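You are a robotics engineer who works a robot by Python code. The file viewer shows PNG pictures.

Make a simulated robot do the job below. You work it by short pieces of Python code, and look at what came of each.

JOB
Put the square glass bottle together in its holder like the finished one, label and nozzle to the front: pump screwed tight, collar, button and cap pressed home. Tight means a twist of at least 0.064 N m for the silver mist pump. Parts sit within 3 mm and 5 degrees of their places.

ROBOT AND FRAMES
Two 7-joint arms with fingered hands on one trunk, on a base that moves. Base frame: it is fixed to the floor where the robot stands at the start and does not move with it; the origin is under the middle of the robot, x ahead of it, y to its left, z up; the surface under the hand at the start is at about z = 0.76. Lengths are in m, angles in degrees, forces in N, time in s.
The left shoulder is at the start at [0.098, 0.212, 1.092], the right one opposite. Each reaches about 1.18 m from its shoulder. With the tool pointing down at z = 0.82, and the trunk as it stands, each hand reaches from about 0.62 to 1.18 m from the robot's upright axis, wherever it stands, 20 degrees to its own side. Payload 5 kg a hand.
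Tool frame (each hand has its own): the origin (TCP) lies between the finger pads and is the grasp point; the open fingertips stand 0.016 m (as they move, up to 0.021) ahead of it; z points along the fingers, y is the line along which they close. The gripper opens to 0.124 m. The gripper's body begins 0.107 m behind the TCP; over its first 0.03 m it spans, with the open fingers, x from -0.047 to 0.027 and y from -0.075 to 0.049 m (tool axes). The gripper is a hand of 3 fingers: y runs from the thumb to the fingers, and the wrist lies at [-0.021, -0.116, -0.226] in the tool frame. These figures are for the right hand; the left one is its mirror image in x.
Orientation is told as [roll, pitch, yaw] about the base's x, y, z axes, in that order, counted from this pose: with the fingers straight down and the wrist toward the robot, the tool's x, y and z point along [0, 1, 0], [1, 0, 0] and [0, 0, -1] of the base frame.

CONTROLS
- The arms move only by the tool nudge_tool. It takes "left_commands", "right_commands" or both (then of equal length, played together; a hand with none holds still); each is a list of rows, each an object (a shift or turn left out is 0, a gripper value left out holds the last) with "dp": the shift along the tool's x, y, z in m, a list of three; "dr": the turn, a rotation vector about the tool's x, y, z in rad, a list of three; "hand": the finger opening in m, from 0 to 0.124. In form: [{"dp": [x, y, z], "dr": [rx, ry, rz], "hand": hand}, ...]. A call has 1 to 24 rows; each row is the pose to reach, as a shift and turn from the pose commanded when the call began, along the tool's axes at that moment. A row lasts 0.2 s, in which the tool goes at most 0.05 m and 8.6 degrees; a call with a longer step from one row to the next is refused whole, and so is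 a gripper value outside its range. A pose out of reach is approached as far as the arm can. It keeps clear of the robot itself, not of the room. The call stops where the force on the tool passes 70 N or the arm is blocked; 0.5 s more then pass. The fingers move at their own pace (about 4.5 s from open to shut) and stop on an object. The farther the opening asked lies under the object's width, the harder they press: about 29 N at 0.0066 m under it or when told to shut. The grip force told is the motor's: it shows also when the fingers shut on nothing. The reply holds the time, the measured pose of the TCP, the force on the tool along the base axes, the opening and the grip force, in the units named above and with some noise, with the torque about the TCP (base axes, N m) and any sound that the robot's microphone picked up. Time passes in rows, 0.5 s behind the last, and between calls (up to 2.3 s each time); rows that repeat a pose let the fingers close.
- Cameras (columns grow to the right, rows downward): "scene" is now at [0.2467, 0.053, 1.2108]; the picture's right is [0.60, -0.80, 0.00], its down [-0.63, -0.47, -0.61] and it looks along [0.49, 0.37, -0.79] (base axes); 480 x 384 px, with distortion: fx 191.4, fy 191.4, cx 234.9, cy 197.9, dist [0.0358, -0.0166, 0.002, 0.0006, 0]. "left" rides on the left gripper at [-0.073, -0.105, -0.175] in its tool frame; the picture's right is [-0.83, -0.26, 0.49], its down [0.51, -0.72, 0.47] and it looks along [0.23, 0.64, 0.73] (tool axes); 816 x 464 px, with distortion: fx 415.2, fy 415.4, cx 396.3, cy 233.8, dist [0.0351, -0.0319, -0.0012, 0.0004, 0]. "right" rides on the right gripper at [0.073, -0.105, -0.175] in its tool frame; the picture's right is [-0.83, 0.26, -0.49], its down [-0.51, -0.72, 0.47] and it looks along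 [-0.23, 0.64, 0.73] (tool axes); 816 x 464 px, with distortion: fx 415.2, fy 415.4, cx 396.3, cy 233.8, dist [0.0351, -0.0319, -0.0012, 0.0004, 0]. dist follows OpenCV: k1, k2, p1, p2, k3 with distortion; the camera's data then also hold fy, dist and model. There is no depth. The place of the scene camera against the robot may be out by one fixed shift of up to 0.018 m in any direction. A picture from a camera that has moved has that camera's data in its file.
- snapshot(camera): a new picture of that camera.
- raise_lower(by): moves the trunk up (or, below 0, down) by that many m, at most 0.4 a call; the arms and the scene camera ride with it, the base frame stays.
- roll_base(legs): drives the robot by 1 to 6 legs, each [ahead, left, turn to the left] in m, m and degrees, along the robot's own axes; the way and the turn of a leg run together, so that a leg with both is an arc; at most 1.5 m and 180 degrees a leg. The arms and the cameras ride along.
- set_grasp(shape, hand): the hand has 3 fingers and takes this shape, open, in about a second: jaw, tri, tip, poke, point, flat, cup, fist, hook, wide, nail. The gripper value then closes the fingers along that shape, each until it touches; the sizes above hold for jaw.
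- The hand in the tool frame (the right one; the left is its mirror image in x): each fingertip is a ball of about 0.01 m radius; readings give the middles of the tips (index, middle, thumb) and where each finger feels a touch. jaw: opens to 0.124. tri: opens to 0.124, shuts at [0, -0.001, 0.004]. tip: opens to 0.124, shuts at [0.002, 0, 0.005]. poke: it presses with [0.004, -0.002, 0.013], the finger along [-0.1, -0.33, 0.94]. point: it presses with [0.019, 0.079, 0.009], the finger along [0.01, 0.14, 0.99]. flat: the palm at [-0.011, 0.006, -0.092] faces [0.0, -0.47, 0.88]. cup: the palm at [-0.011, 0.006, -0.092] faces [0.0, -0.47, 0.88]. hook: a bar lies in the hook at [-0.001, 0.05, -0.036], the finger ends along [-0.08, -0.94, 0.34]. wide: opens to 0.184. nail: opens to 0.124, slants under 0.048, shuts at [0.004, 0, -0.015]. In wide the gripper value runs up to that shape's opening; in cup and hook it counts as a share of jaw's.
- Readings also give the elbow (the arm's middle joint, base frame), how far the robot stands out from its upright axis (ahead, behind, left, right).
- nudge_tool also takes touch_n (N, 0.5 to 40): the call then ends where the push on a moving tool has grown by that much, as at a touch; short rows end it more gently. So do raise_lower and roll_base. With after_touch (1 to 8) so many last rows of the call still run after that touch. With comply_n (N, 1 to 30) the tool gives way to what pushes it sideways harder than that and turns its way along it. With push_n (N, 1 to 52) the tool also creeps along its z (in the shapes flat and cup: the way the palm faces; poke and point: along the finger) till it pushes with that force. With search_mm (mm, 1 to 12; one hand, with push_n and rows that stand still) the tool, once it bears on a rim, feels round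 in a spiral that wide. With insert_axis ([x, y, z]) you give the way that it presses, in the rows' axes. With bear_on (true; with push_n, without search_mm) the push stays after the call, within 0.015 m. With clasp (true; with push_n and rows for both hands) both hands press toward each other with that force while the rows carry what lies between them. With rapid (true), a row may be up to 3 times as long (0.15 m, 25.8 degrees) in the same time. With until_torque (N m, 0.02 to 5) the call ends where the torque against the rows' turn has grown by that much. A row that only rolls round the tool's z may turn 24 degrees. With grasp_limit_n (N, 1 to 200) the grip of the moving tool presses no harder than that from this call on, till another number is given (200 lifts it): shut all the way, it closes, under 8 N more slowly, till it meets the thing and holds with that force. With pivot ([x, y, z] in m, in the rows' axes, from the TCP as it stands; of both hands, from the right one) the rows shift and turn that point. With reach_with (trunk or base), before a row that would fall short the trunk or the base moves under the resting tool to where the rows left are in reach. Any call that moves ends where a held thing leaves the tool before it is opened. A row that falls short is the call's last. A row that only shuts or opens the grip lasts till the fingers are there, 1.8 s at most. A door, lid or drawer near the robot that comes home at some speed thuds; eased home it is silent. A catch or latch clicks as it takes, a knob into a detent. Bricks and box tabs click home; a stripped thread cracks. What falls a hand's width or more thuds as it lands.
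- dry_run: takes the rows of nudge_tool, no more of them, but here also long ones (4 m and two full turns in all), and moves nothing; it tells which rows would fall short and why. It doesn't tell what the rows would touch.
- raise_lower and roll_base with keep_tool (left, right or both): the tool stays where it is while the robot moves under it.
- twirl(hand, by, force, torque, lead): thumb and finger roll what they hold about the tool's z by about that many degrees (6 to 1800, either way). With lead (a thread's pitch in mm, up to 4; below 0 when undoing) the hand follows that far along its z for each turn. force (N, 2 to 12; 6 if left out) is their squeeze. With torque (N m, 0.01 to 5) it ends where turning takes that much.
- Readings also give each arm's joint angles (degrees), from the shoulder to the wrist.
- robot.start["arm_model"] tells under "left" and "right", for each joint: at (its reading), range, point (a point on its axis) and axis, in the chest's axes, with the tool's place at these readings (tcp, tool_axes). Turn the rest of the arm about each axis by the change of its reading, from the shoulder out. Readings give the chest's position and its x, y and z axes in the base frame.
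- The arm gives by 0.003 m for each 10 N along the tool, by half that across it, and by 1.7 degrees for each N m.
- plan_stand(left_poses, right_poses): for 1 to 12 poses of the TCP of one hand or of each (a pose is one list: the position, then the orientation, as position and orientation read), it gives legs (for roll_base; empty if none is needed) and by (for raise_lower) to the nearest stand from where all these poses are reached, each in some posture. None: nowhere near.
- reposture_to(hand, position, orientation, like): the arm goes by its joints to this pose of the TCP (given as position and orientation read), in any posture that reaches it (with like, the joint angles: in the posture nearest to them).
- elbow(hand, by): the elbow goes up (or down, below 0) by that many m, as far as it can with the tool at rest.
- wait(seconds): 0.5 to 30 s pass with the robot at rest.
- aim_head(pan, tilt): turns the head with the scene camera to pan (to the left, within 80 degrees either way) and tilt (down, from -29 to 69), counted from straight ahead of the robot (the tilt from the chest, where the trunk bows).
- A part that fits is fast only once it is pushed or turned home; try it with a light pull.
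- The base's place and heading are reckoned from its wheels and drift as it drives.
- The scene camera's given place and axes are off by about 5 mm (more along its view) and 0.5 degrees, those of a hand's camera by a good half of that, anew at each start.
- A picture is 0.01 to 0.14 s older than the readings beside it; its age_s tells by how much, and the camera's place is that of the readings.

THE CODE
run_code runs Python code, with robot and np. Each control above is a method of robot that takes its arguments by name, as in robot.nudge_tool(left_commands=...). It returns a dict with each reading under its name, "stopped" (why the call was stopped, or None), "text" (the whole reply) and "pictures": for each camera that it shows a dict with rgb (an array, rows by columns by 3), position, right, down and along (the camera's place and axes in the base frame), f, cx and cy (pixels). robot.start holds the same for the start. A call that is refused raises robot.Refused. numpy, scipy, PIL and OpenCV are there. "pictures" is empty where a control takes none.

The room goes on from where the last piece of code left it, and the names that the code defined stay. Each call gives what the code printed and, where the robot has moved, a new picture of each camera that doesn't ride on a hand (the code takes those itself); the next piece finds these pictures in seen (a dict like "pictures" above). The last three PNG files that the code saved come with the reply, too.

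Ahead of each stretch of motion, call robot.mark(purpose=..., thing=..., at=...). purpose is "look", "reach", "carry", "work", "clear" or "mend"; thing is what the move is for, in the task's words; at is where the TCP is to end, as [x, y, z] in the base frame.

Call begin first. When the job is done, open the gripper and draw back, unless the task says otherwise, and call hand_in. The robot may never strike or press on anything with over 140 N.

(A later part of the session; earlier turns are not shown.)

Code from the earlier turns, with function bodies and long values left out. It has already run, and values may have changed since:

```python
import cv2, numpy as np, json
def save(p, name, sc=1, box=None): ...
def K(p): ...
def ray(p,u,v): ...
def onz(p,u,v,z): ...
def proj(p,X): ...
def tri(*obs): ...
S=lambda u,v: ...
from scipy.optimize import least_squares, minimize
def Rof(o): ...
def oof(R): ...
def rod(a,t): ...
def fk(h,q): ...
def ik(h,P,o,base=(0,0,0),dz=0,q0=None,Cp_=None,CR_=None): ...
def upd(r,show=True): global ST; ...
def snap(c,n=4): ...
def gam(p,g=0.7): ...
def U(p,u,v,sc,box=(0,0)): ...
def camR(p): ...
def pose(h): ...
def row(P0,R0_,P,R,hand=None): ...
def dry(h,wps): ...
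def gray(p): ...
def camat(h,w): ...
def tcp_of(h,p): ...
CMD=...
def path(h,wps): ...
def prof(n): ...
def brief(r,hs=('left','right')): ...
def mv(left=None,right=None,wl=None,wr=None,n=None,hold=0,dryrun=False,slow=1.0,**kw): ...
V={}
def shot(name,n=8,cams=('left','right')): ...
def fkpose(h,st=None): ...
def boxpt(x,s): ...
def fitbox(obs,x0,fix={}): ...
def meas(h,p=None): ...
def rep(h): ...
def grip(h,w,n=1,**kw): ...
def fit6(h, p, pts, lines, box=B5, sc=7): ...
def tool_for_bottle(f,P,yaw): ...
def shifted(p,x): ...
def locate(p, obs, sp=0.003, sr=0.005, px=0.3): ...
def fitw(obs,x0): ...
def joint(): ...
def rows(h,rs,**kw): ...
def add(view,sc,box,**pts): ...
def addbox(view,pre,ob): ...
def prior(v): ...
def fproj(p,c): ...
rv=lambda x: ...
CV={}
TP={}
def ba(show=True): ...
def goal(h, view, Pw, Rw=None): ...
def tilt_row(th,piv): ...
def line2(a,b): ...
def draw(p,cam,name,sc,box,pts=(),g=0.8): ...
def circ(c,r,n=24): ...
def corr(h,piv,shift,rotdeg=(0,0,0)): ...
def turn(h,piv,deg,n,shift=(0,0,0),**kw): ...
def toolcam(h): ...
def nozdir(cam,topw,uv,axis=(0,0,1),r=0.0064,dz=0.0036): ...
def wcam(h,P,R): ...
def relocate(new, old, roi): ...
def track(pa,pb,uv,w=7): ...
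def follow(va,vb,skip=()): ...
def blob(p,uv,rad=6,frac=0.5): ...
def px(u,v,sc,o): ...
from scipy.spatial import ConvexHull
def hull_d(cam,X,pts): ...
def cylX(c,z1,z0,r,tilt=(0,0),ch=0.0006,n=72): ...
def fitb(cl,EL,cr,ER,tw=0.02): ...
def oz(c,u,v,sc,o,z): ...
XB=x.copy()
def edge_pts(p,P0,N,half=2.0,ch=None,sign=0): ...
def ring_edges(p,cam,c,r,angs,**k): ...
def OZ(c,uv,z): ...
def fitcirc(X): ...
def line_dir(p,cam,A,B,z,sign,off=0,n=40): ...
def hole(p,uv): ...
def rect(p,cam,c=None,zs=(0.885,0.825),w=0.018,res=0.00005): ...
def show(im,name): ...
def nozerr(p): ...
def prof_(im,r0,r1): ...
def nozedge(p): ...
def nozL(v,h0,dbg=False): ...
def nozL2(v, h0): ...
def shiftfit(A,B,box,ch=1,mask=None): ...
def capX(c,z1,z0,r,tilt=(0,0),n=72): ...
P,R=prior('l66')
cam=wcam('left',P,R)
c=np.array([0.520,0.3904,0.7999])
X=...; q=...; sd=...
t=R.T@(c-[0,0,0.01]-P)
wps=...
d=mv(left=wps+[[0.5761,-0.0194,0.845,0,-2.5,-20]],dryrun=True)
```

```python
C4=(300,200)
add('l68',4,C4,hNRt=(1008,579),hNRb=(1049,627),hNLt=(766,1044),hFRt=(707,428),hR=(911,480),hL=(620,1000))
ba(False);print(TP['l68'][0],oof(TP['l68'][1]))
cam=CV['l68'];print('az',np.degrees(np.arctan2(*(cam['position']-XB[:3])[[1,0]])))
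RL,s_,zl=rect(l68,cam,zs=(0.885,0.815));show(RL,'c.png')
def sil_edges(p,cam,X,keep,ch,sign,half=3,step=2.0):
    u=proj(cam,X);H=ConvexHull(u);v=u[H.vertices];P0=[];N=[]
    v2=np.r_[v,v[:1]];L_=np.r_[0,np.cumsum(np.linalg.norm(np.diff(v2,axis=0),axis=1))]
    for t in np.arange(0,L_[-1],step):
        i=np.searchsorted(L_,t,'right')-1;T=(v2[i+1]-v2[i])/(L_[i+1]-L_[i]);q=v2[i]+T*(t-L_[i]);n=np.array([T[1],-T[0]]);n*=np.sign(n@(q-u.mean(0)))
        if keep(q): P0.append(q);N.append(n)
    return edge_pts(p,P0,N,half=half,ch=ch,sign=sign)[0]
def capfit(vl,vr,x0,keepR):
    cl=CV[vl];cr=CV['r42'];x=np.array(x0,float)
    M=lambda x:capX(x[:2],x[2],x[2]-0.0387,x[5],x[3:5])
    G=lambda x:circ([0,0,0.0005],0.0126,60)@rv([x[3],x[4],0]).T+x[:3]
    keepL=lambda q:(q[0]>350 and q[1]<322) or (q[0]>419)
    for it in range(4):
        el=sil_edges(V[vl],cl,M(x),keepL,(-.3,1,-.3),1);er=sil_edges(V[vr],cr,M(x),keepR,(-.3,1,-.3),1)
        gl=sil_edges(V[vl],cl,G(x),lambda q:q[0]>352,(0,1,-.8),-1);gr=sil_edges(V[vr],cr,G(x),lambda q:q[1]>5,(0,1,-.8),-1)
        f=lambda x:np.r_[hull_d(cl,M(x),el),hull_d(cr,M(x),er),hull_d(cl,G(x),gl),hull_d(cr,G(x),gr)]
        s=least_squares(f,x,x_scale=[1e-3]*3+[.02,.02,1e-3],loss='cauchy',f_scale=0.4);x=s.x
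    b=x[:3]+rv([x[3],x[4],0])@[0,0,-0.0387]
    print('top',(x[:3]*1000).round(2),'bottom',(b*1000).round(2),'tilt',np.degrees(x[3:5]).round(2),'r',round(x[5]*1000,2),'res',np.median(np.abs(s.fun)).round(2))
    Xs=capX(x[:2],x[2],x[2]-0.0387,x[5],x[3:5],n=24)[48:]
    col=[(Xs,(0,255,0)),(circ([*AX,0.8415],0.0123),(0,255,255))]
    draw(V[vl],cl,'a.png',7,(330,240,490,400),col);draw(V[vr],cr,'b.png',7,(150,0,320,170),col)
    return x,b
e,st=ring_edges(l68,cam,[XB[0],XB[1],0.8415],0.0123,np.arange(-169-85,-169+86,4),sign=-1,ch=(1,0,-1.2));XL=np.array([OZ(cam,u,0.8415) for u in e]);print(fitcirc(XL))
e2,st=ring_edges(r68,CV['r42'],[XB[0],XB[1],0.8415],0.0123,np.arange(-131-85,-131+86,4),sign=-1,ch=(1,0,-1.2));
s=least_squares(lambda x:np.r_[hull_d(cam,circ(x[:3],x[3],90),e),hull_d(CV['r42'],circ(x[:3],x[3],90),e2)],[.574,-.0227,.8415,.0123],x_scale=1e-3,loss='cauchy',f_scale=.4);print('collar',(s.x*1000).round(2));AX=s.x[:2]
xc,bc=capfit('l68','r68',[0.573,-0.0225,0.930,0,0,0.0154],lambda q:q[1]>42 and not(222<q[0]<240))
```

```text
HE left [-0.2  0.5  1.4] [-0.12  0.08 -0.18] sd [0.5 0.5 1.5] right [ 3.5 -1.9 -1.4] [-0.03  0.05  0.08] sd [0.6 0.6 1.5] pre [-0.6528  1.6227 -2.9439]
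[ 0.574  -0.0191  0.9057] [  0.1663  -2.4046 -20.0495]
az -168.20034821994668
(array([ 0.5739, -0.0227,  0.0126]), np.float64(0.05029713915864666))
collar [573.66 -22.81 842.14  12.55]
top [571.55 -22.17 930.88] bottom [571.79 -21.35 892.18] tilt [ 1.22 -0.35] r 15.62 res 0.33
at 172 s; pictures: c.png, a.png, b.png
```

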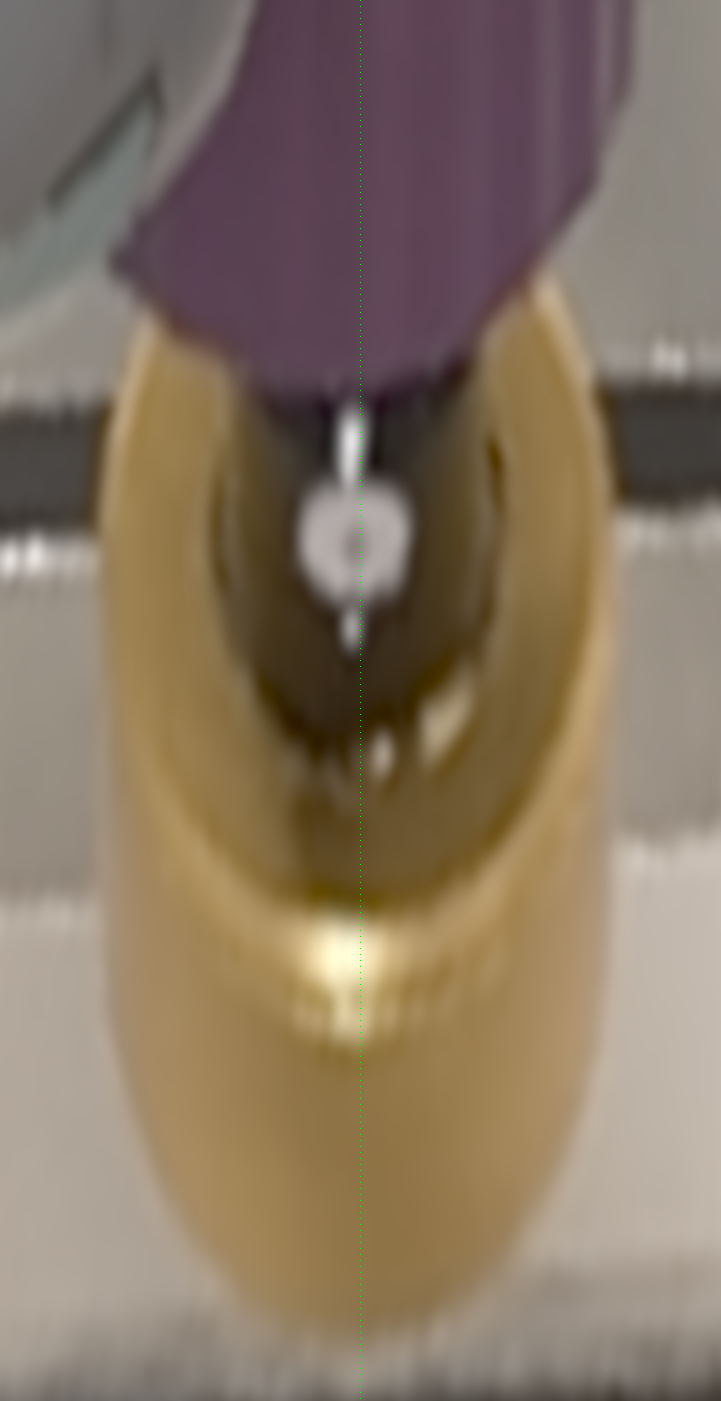

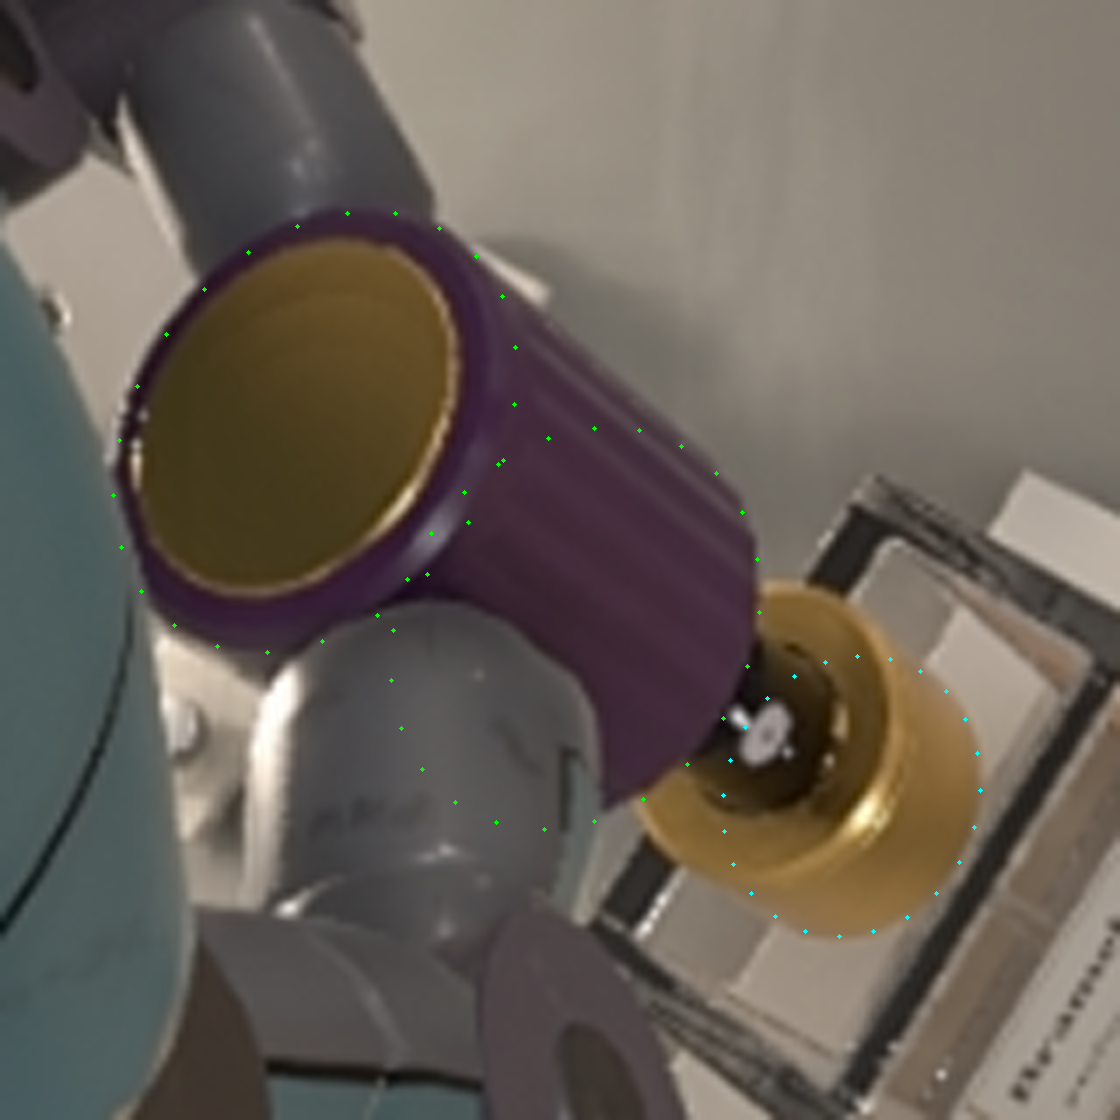

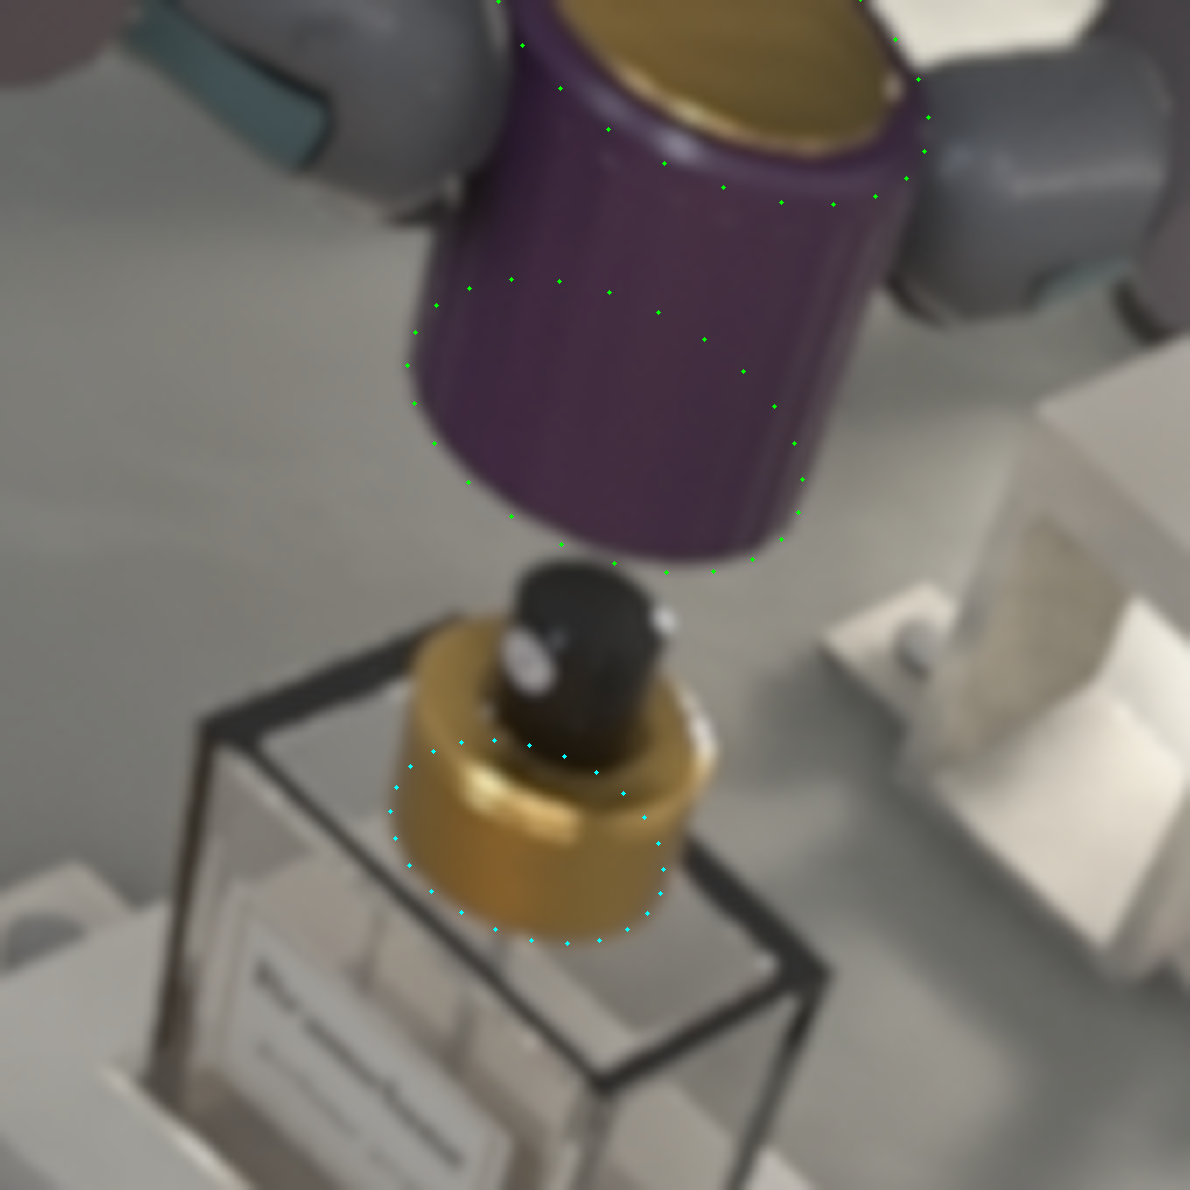

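```python
P,R=TP['l68'];pv=CMD['left'][0]+(bc-P)
g=corr('left',pv,(AX[0]-bc[0],AX[1]-bc[1],0.8635-bc[2]),(-0.9,0.3,0));print(np.round(g,4))
robot.mark(purpose='carry',thing='cap',at=[round(float(a),4) for a in g[:3]])
r=mv(left=g,n=6);rep('left')
shot('69',8);save(gam(l69,0.7),'c.png',4,(300,200,600,464));save(gam(r69,0.7),'b.png',7,(150,0,320,170))
```

```text
[  0.578   -0.0206   0.8783  -0.9493  -2.5256 -19.9584]
t 173.6 stopped: None
   left_position: [0.5783, -0.0205, 0.8787]
   left_orientation: [-0.9, -2.7, -20.0]
   left_force: [0.1, -0.4, -0.1]
   left_moment: [0.0, -0.01, 0.01]
   left_width: 0.0246
   left_grip_force: 12.0
   left_shape: nail
   left_fingertips: [[-0.0052, 0.0218, -0.0142], [0.0128, -0.0035, -0.0702], [-0.0039, -0.0234, -0.0175]]
   left_touch: [[-0.0044, 0.016, -0.0156], -, [-0.004, -0.0164, -0.0161]]
   left_joint angles: [-27.7, 140.8, 58.2, 115.5, 62.6, -48.3, 72.6]
   left_elbow: [0.2943, 0.4244, 1.2502]
   left joints allow a turn about the tool's z of: [110.0, -50.0]
left meas [ 0.5775 -0.0204  0.8782] [ -0.93  -2.7  -19.97] minus cmd [-0.0005  0.0003 -0.    ]
at 174 s; pictures: scene, c.png, b.png
```

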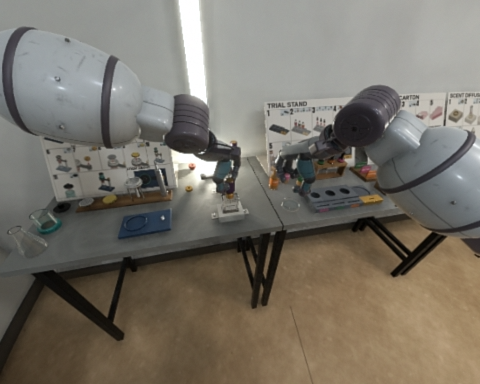

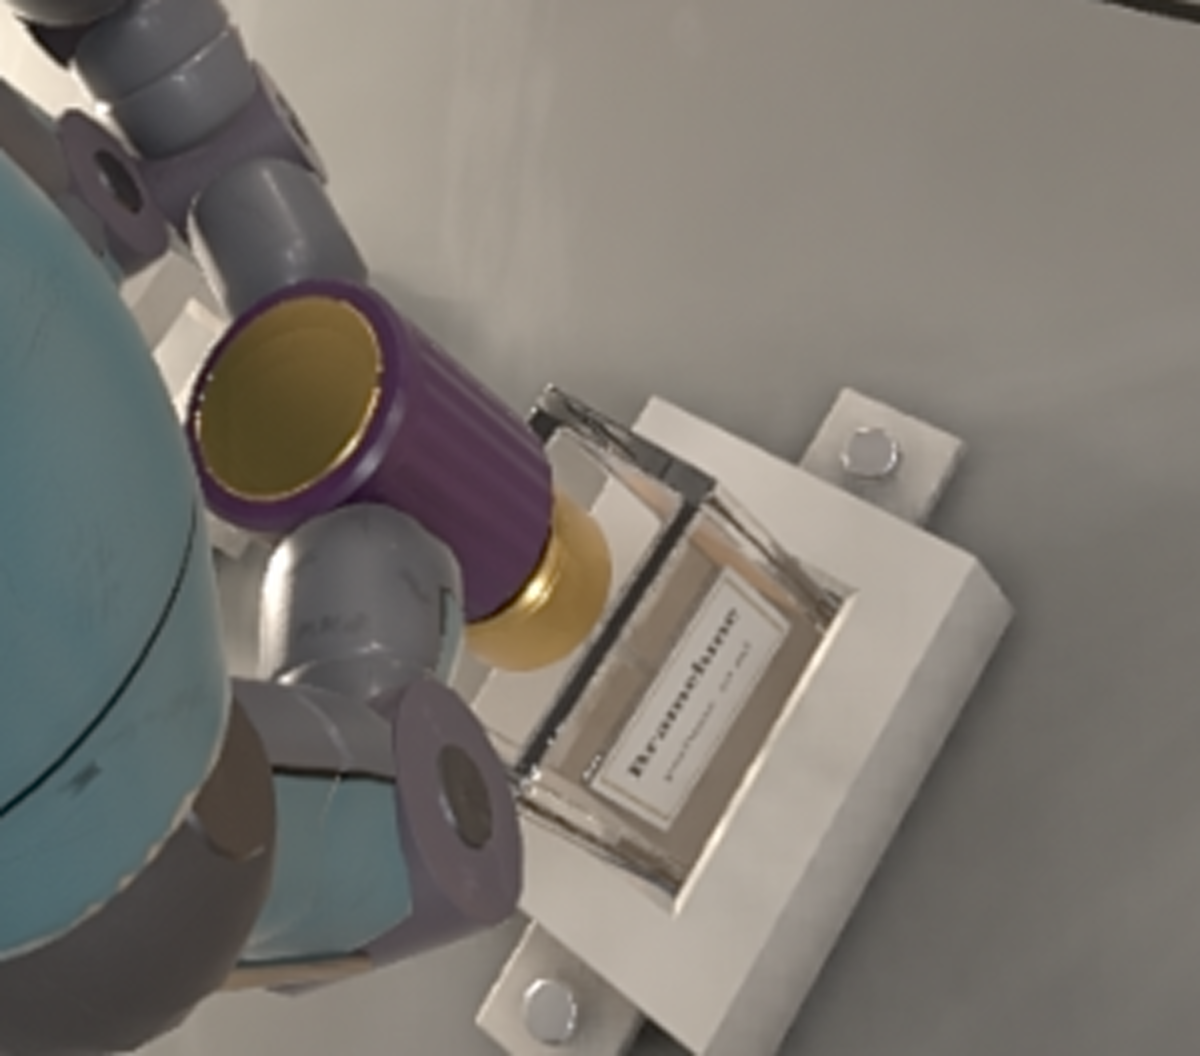

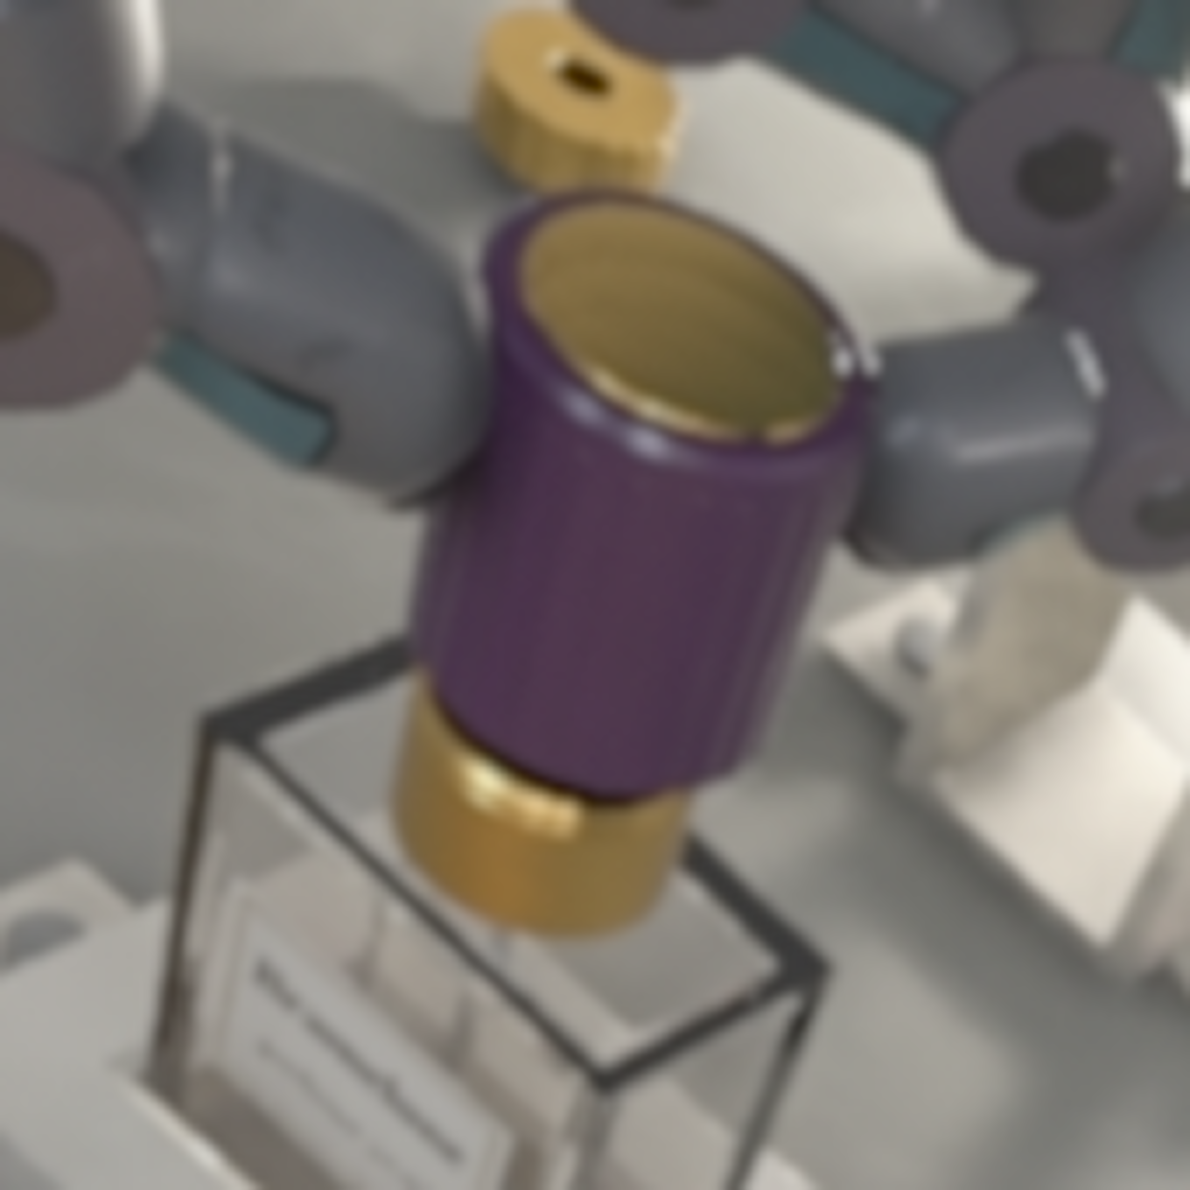

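```python
add('l69',4,C4,hNRt=(975,556),hNRb=(1017,612),hFRt=(654,393),hR=(871,453),hL=(551,1011))
ba(False);print(TP['l69'][0],oof(TP['l69'][1]));cam=CV['l69']
e,st=ring_edges(l69,cam,[*AX,0.842],0.0125,np.arange(-169-75,-169+86,4),sign=-1,ch=(1,0,-1.2))
e2,st=ring_edges(r69,CV['r42'],[*AX,0.842],0.0125,np.arange(-131-85,-131+86,4),sign=-1,ch=(1,0,-1.2));
s=least_squares(lambda x:np.r_[hull_d(cam,circ(x[:3],x[3],90),e),hull_d(CV['r42'],circ(x[:3],x[3],90),e2)],[.574,-.0227,.8415,.0123],x_scale=1e-3,loss='cauchy',f_scale=.4);print('collar',(s.x*1000).round(2));AX=s.x[:2]
xc,bc=capfit('l69','r69',[0.5745,-0.023,0.9035,0,0,0.0154],lambda q:(q[1]>78 and q[0]>245) or (74<q[1]<108 and q[0]<225) or (q[1]<48 and q[0]>243))
print('offset',(bc[:2]-AX)*1000)
```

```text
HE left [-0.3  0.5  1.4] [-0.13  0.08 -0.17] sd [0.5 0.5 1.5] right [ 3.5 -1.9 -1.4] [-0.03  0.05  0.08] sd [0.6 0.6 1.5] pre [-0.6513  1.6179 -2.957 ]
[ 0.5779 -0.0202  0.8783] [ -0.8887  -2.7279 -20.0128]
collar [573.62 -22.89 842.59  12.5 ]
top [575.32 -22.87 903.58] bottom [574.99 -22.86 864.89] tilt [0.02 0.49] r 15.63 res 0.39
offset [1.3702 0.0337]
at 174 s; pictures: a.png, b.png
```

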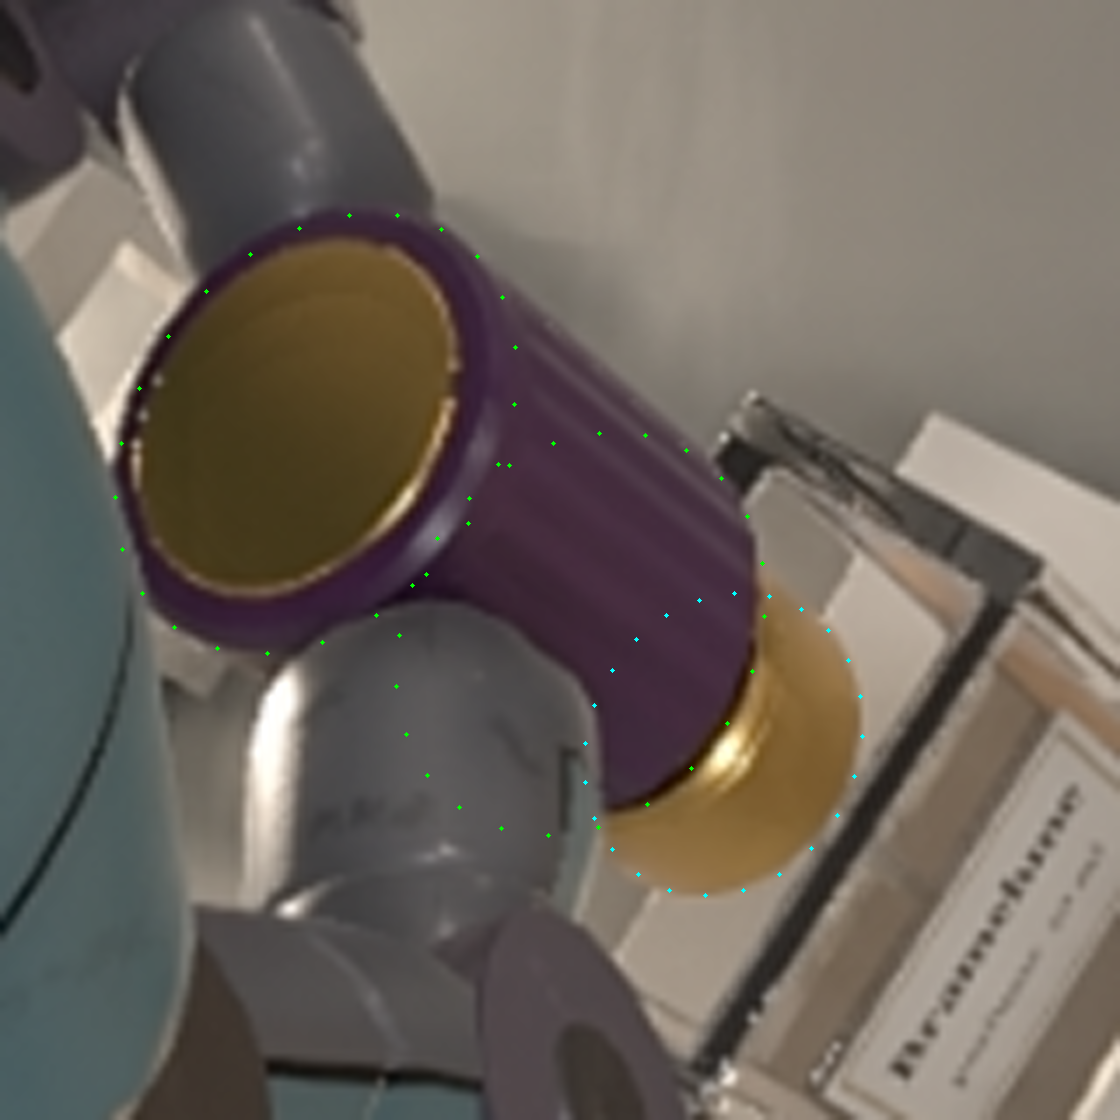

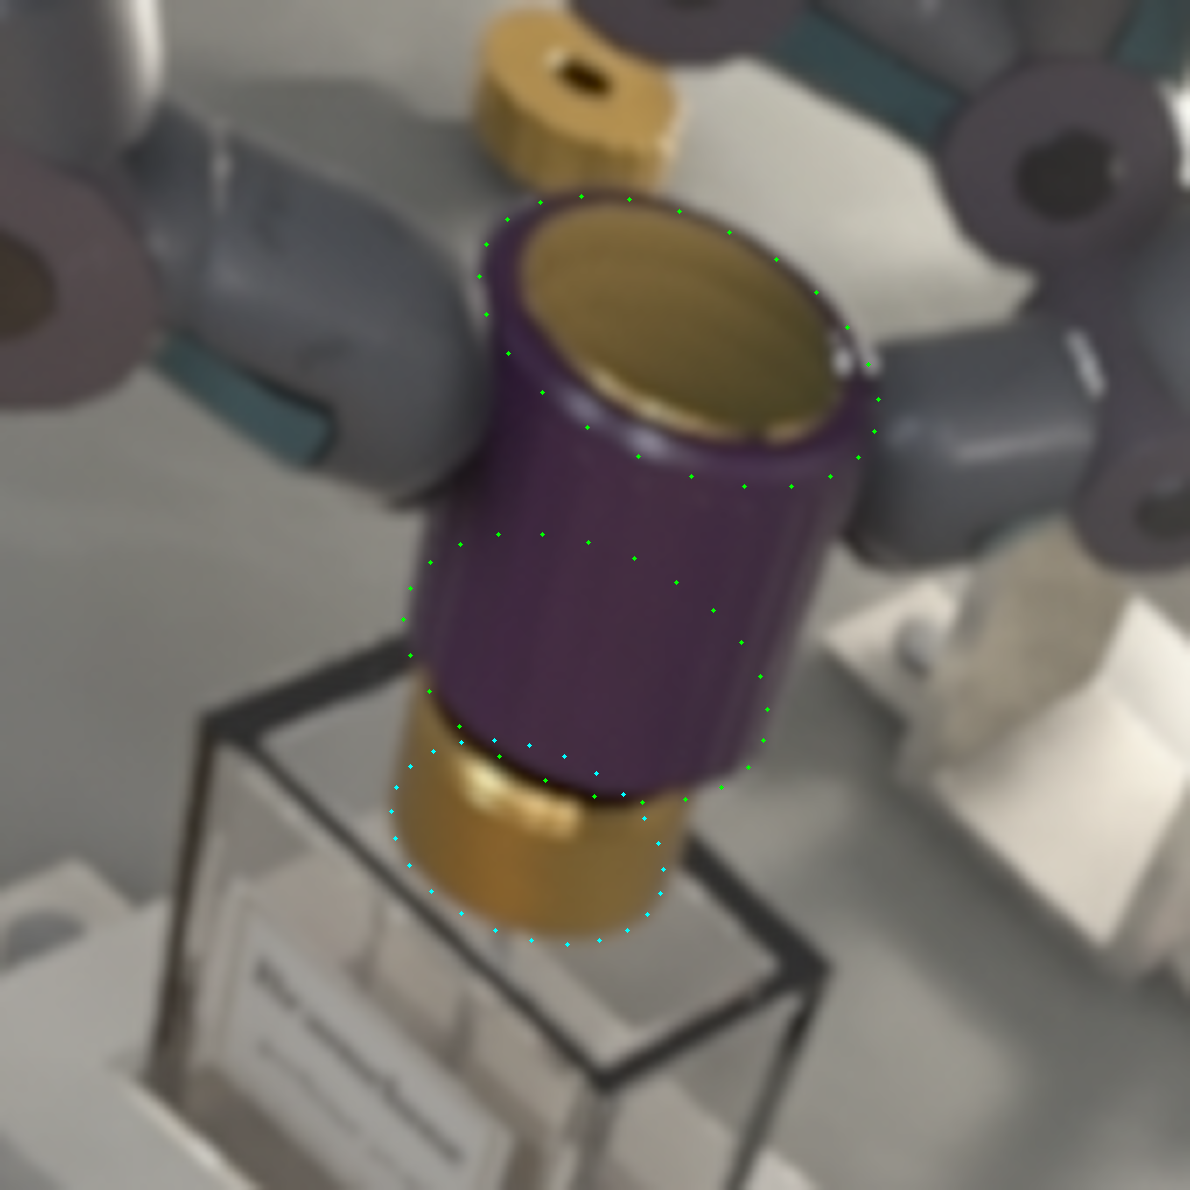

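```python
pv=CMD['left'][0]+(bc-TP['l69'][0])
wps=[corr('left',pv,(-0.0015,0.0001,-0.003),(0,-0.3,0)),corr('left',pv,(-0.0018,0.0002,-0.022),(0,-0.3,0))]
robot.mark(purpose='carry',thing='cap',at=[round(float(a),4) for a in wps[1][:3]])
r=mv(left=wps,n=12,touch_n=3.5);rep('left')
shot('70',8);save(gam(l70,0.7),'c.png',4,(300,200,600,464));save(gam(r70,0.7),'b.png',7,(150,0,320,170))
```

```text
t 176.4 stopped: None
   left_position: [0.5754, -0.0214, 0.8561]
   left_orientation: [-0.9, -2.8, -20.0]
   left_force: [-0.2, 1.5, 2.4]
   left_moment: [0.01, 0.02, 0.01]
   left_width: 0.0241
   left_grip_force: 12.8
   left_shape: nail
   left_fingertips: [[-0.0048, 0.021, -0.014], [0.0128, -0.0035, -0.0702], [-0.0029, -0.0236, -0.0155]]
   left_touch: [[-0.0043, 0.0149, -0.0147], -, [-0.0035, -0.0169, -0.0157]]
   left_joint angles: [-29.5, 141.1, 57.5, 115.7, 59.4, -47.8, 74.9]
   left_elbow: [0.3016, 0.4236, 1.2378]
   left joints allow a turn about the tool's z of: [30.0, -50.0]
left meas [ 0.5753 -0.0206  0.8565] [ -0.9   -2.82 -19.95] minus cmd [-0.0009 -0.0002  0.0003]
at 176 s; pictures: scene, c.png, b.png
```

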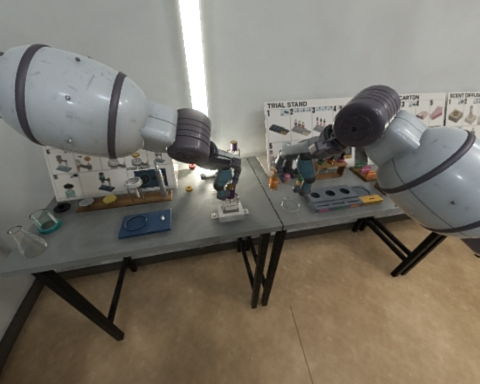

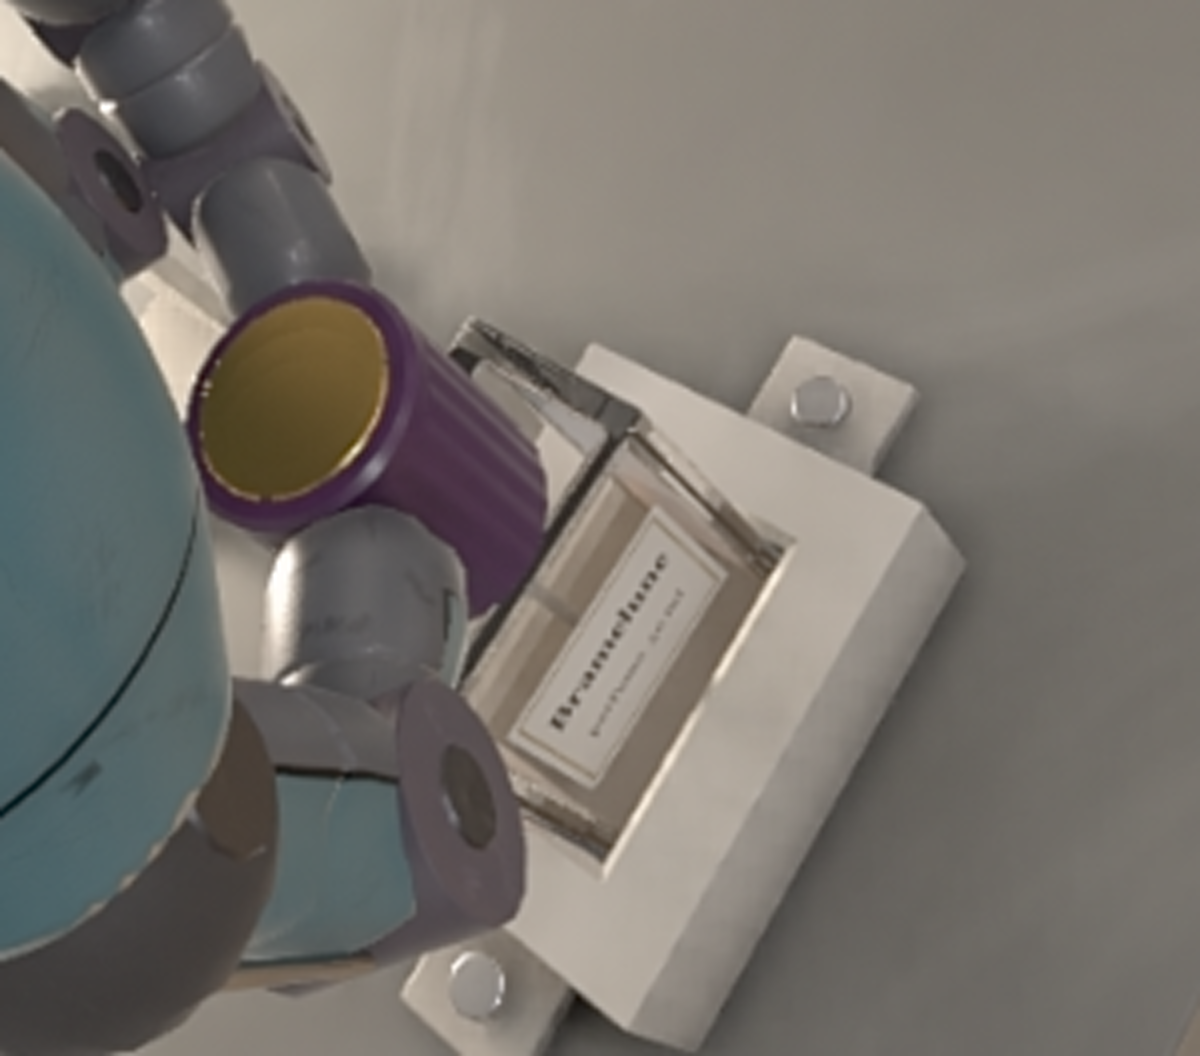

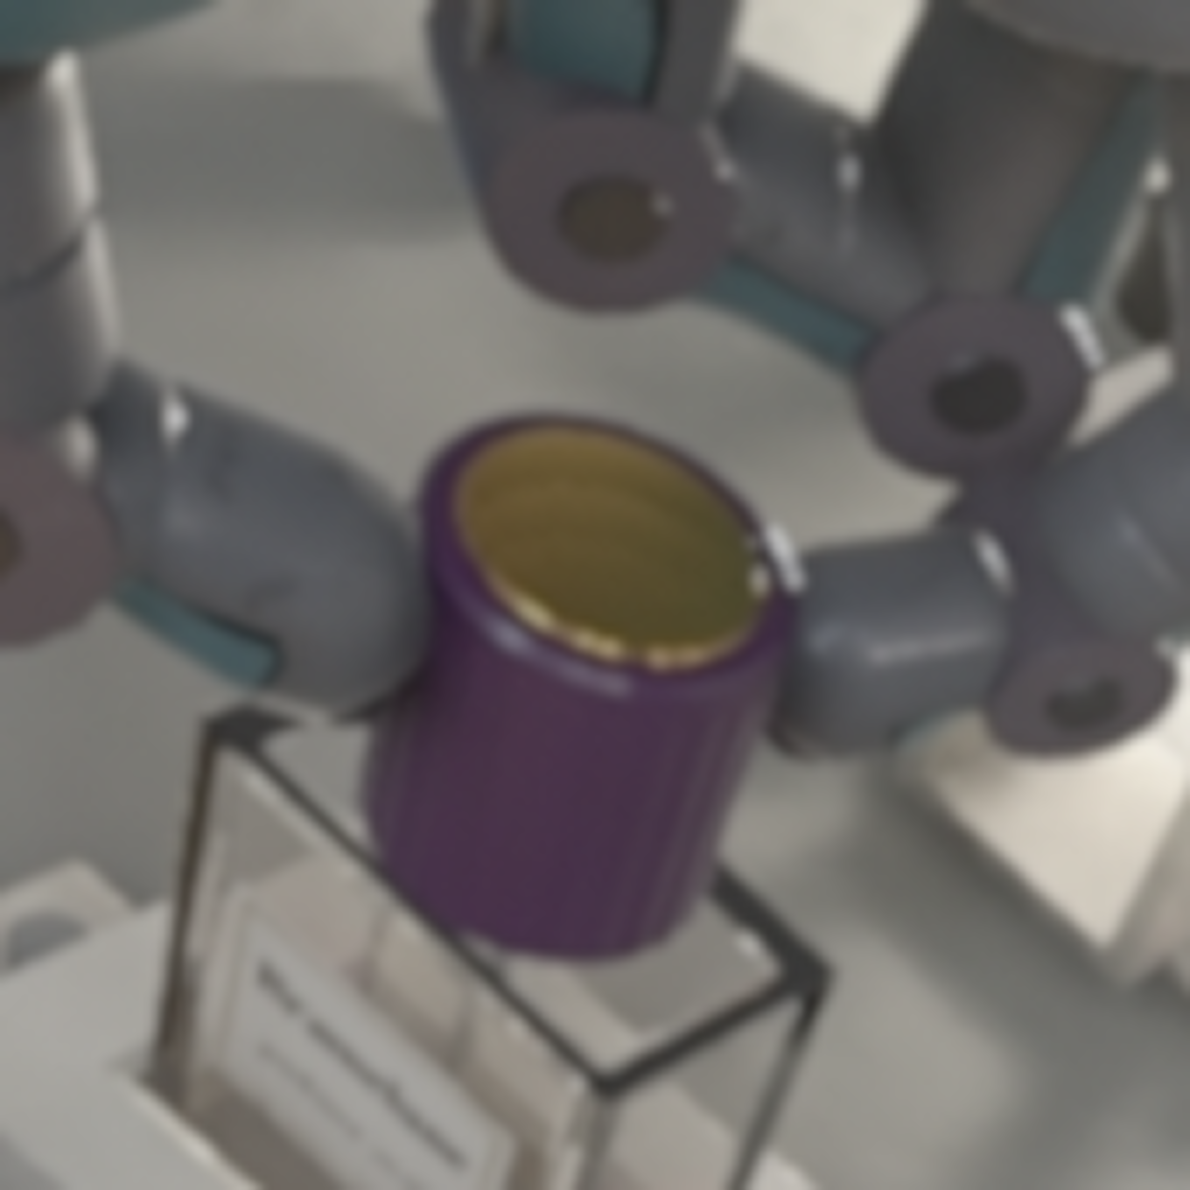

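```python
robot.mark(purpose='work',thing='cap',at=[0.5755,-0.0207,0.854])
ax=(CMD['left'][1].T@np.array([0,0,-1.])).round(4).tolist();up=-np.array(ax)
r=rows('left',[{'hand':0.0}]*7,push_n=15,grasp_limit_n=20,insert_axis=ax)
shot('71',8);save(gam(l71,0.7),'c.png',4,(300,200,600,464));save(gam(r71,0.7),'b.png',7,(150,0,320,170))
```

```text
t 178.0 stopped: None
   left_position: [0.5765, -0.0205, 0.8531]
   left_orientation: [-1.0, -3.0, -20.0]
   left_force: [1.9, 2.4, 14.3]
   left_mean force: [1.43, 2.11, 11.05]
   left_moment: [-0.04, 0.08, 0.0]
   left_width: 0.0251
   left_grip_force: 20.3
   left_shape: nail
   left_fingertips: [[-0.0049, 0.0214, -0.0149], [0.0128, -0.0035, -0.0702], [-0.0031, -0.0243, -0.0174]]
   left_touch: [[-0.0025, 0.0135, -0.0126], -, [-0.0026, -0.0169, -0.0146]]
   left_joint angles: [-29.9, 141.1, 57.4, 115.7, 58.6, -47.6, 75.4]
   left_elbow: [0.2996, 0.4229, 1.2325]
   left joints allow a turn about the tool's z of: [30.0, -50.0]
   heard: snap
left meas [ 0.5768 -0.0205  0.8532] [ -0.98  -3.04 -19.96] minus cmd [0. 0. 0.]
at 178 s; pictures: scene, c.png, b.png
```

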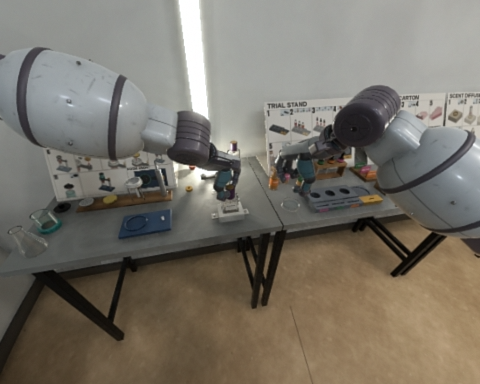

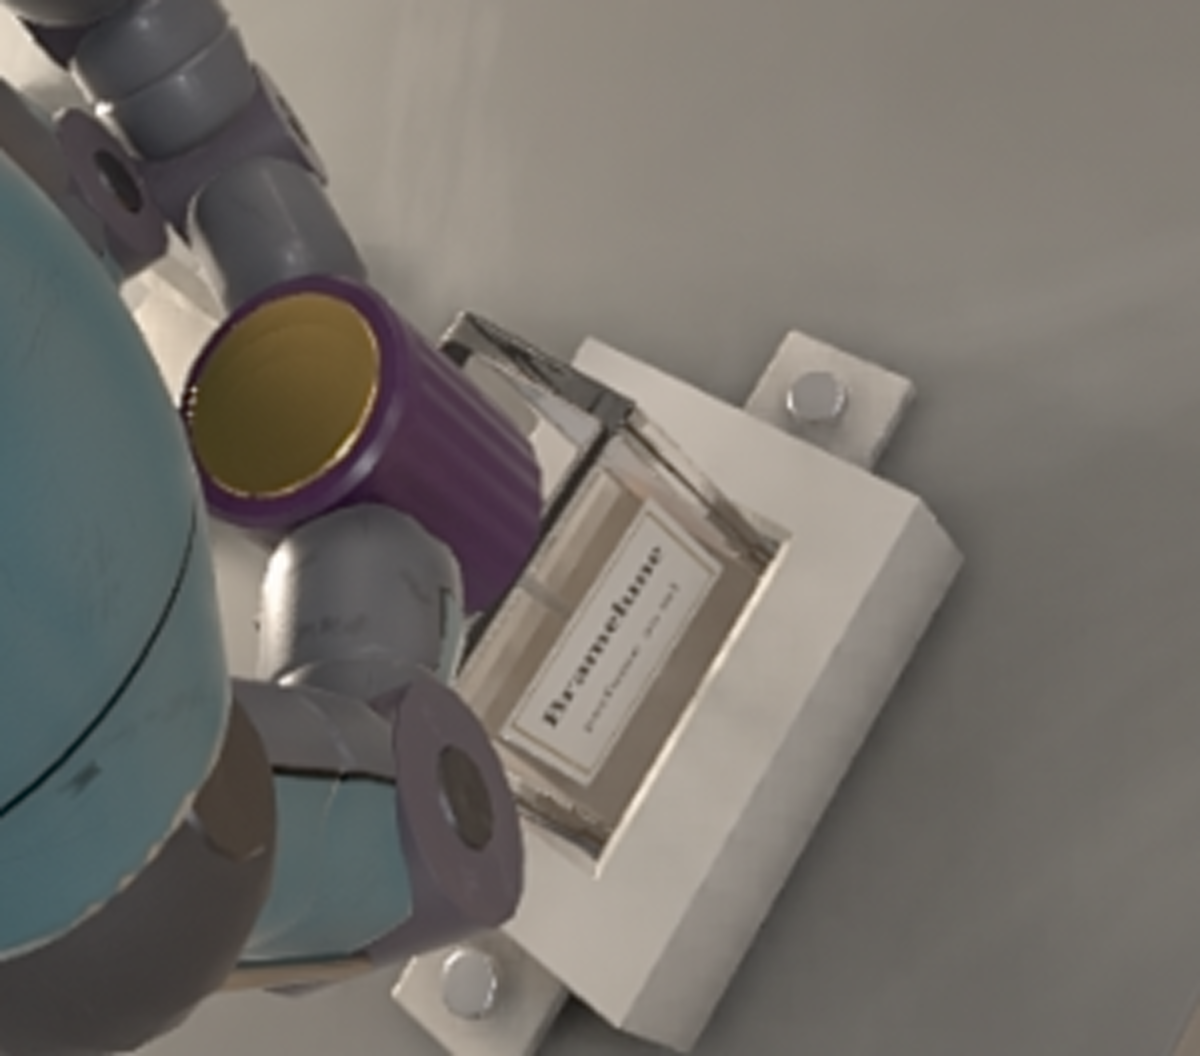

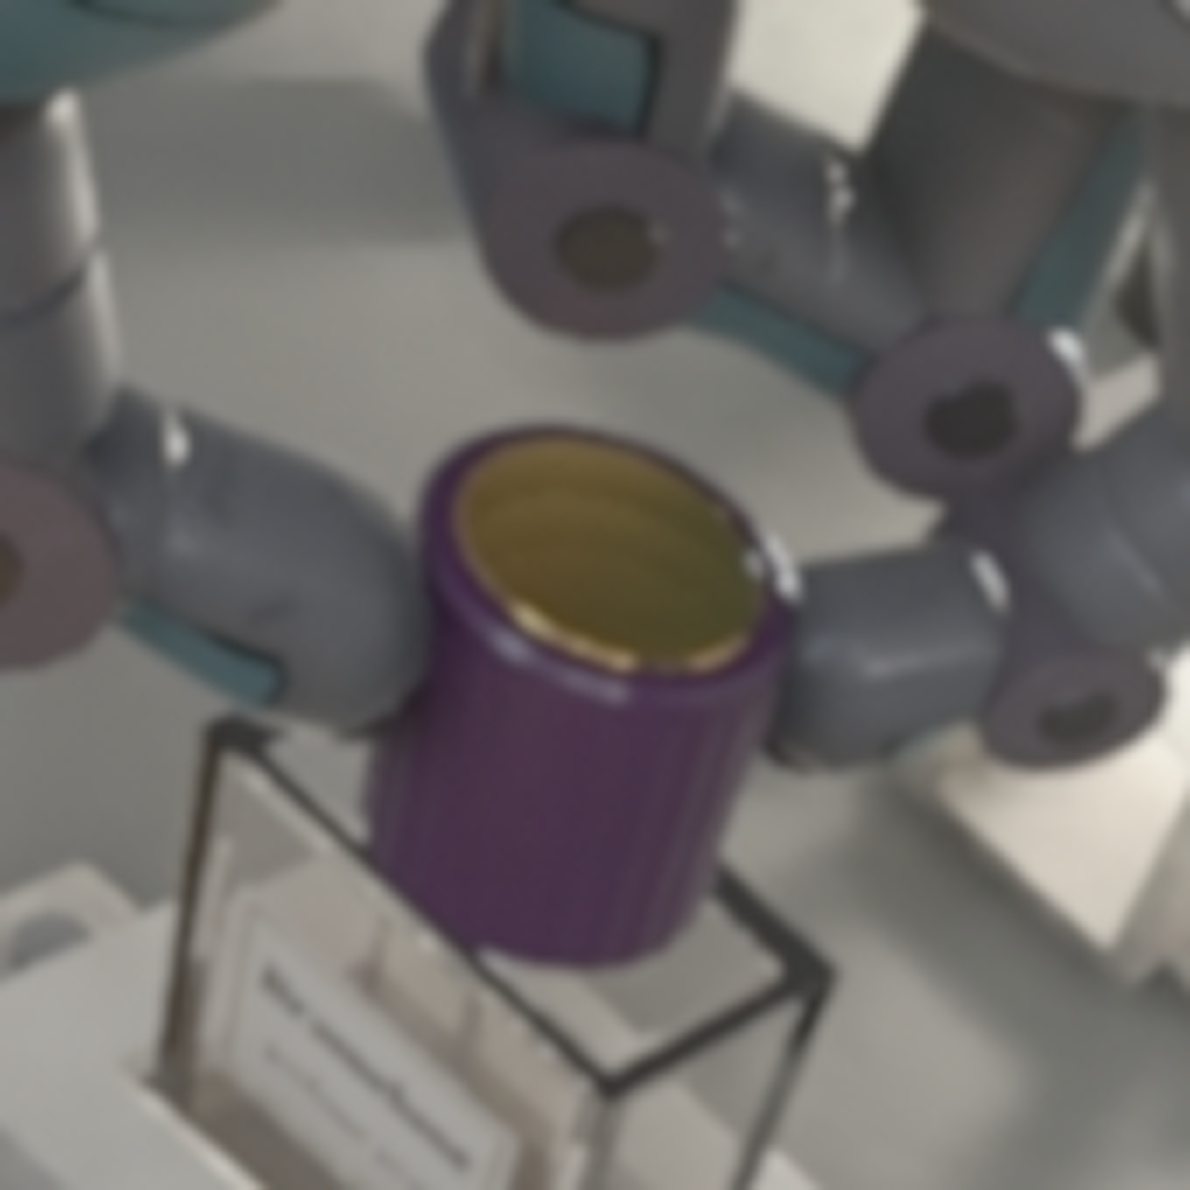

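```python
robot.mark(purpose='work',thing='cap',at=[0.5765,-0.0205,0.858])
P,R=CMD['left'];c=P+R@np.array([-0.004,-0.001,-0.015]);rs=[]
for dz,dg in ((0.004,0),(0.008,0),(0.011,0.5),(0.0125,1.5),(0.0125,1.5),(0.0125,1.5)):
    Q=rod([0,0,1],np.radians(dg));rs.append(row(P,R,c+Q@(P-c)+np.array([0.0003,0.0005,dz]),Q@R))
r=rows('left',rs,grasp_limit_n=11)
shot('72',8);save(gam(l72,0.7),'c.png',4,(300,200,600,464));save(gam(r72,0.7),'b.png',7,(150,0,320,170))
```

```text
t 179.3 stopped: None
   left_position: [0.5758, -0.0216, 0.8587]
   left_orientation: [-0.9, -2.6, -18.7]
   left_force: [-0.2, 0.0, -2.3]
   left_mean force: [0.17, 0.71, -1.77]
   left_moment: [0.05, 0.02, -0.01]
   left_width: 0.0242
   left_grip_force: 11.5
   left_shape: nail
   left_fingertips: [[-0.0049, 0.0214, -0.0149], [0.0128, -0.0035, -0.0702], [-0.0028, -0.0247, -0.016]]
   left_touch: [[-0.0033, 0.014, -0.0146], -, [-0.0036, -0.0169, -0.0163]]
   left_joint angles: [-32.0, 140.0, 61.2, 115.9, 59.3, -51.1, 74.3]
   left_elbow: [0.3016, 0.4245, 1.2213]
   left joints allow a turn about the tool's z of: [110.0, -40.0]
left meas [ 0.5754 -0.0213  0.8583] [ -0.93  -2.67 -18.68] minus cmd [0. 0. 0.]
at 179 s; pictures: scene, c.png, b.png
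```

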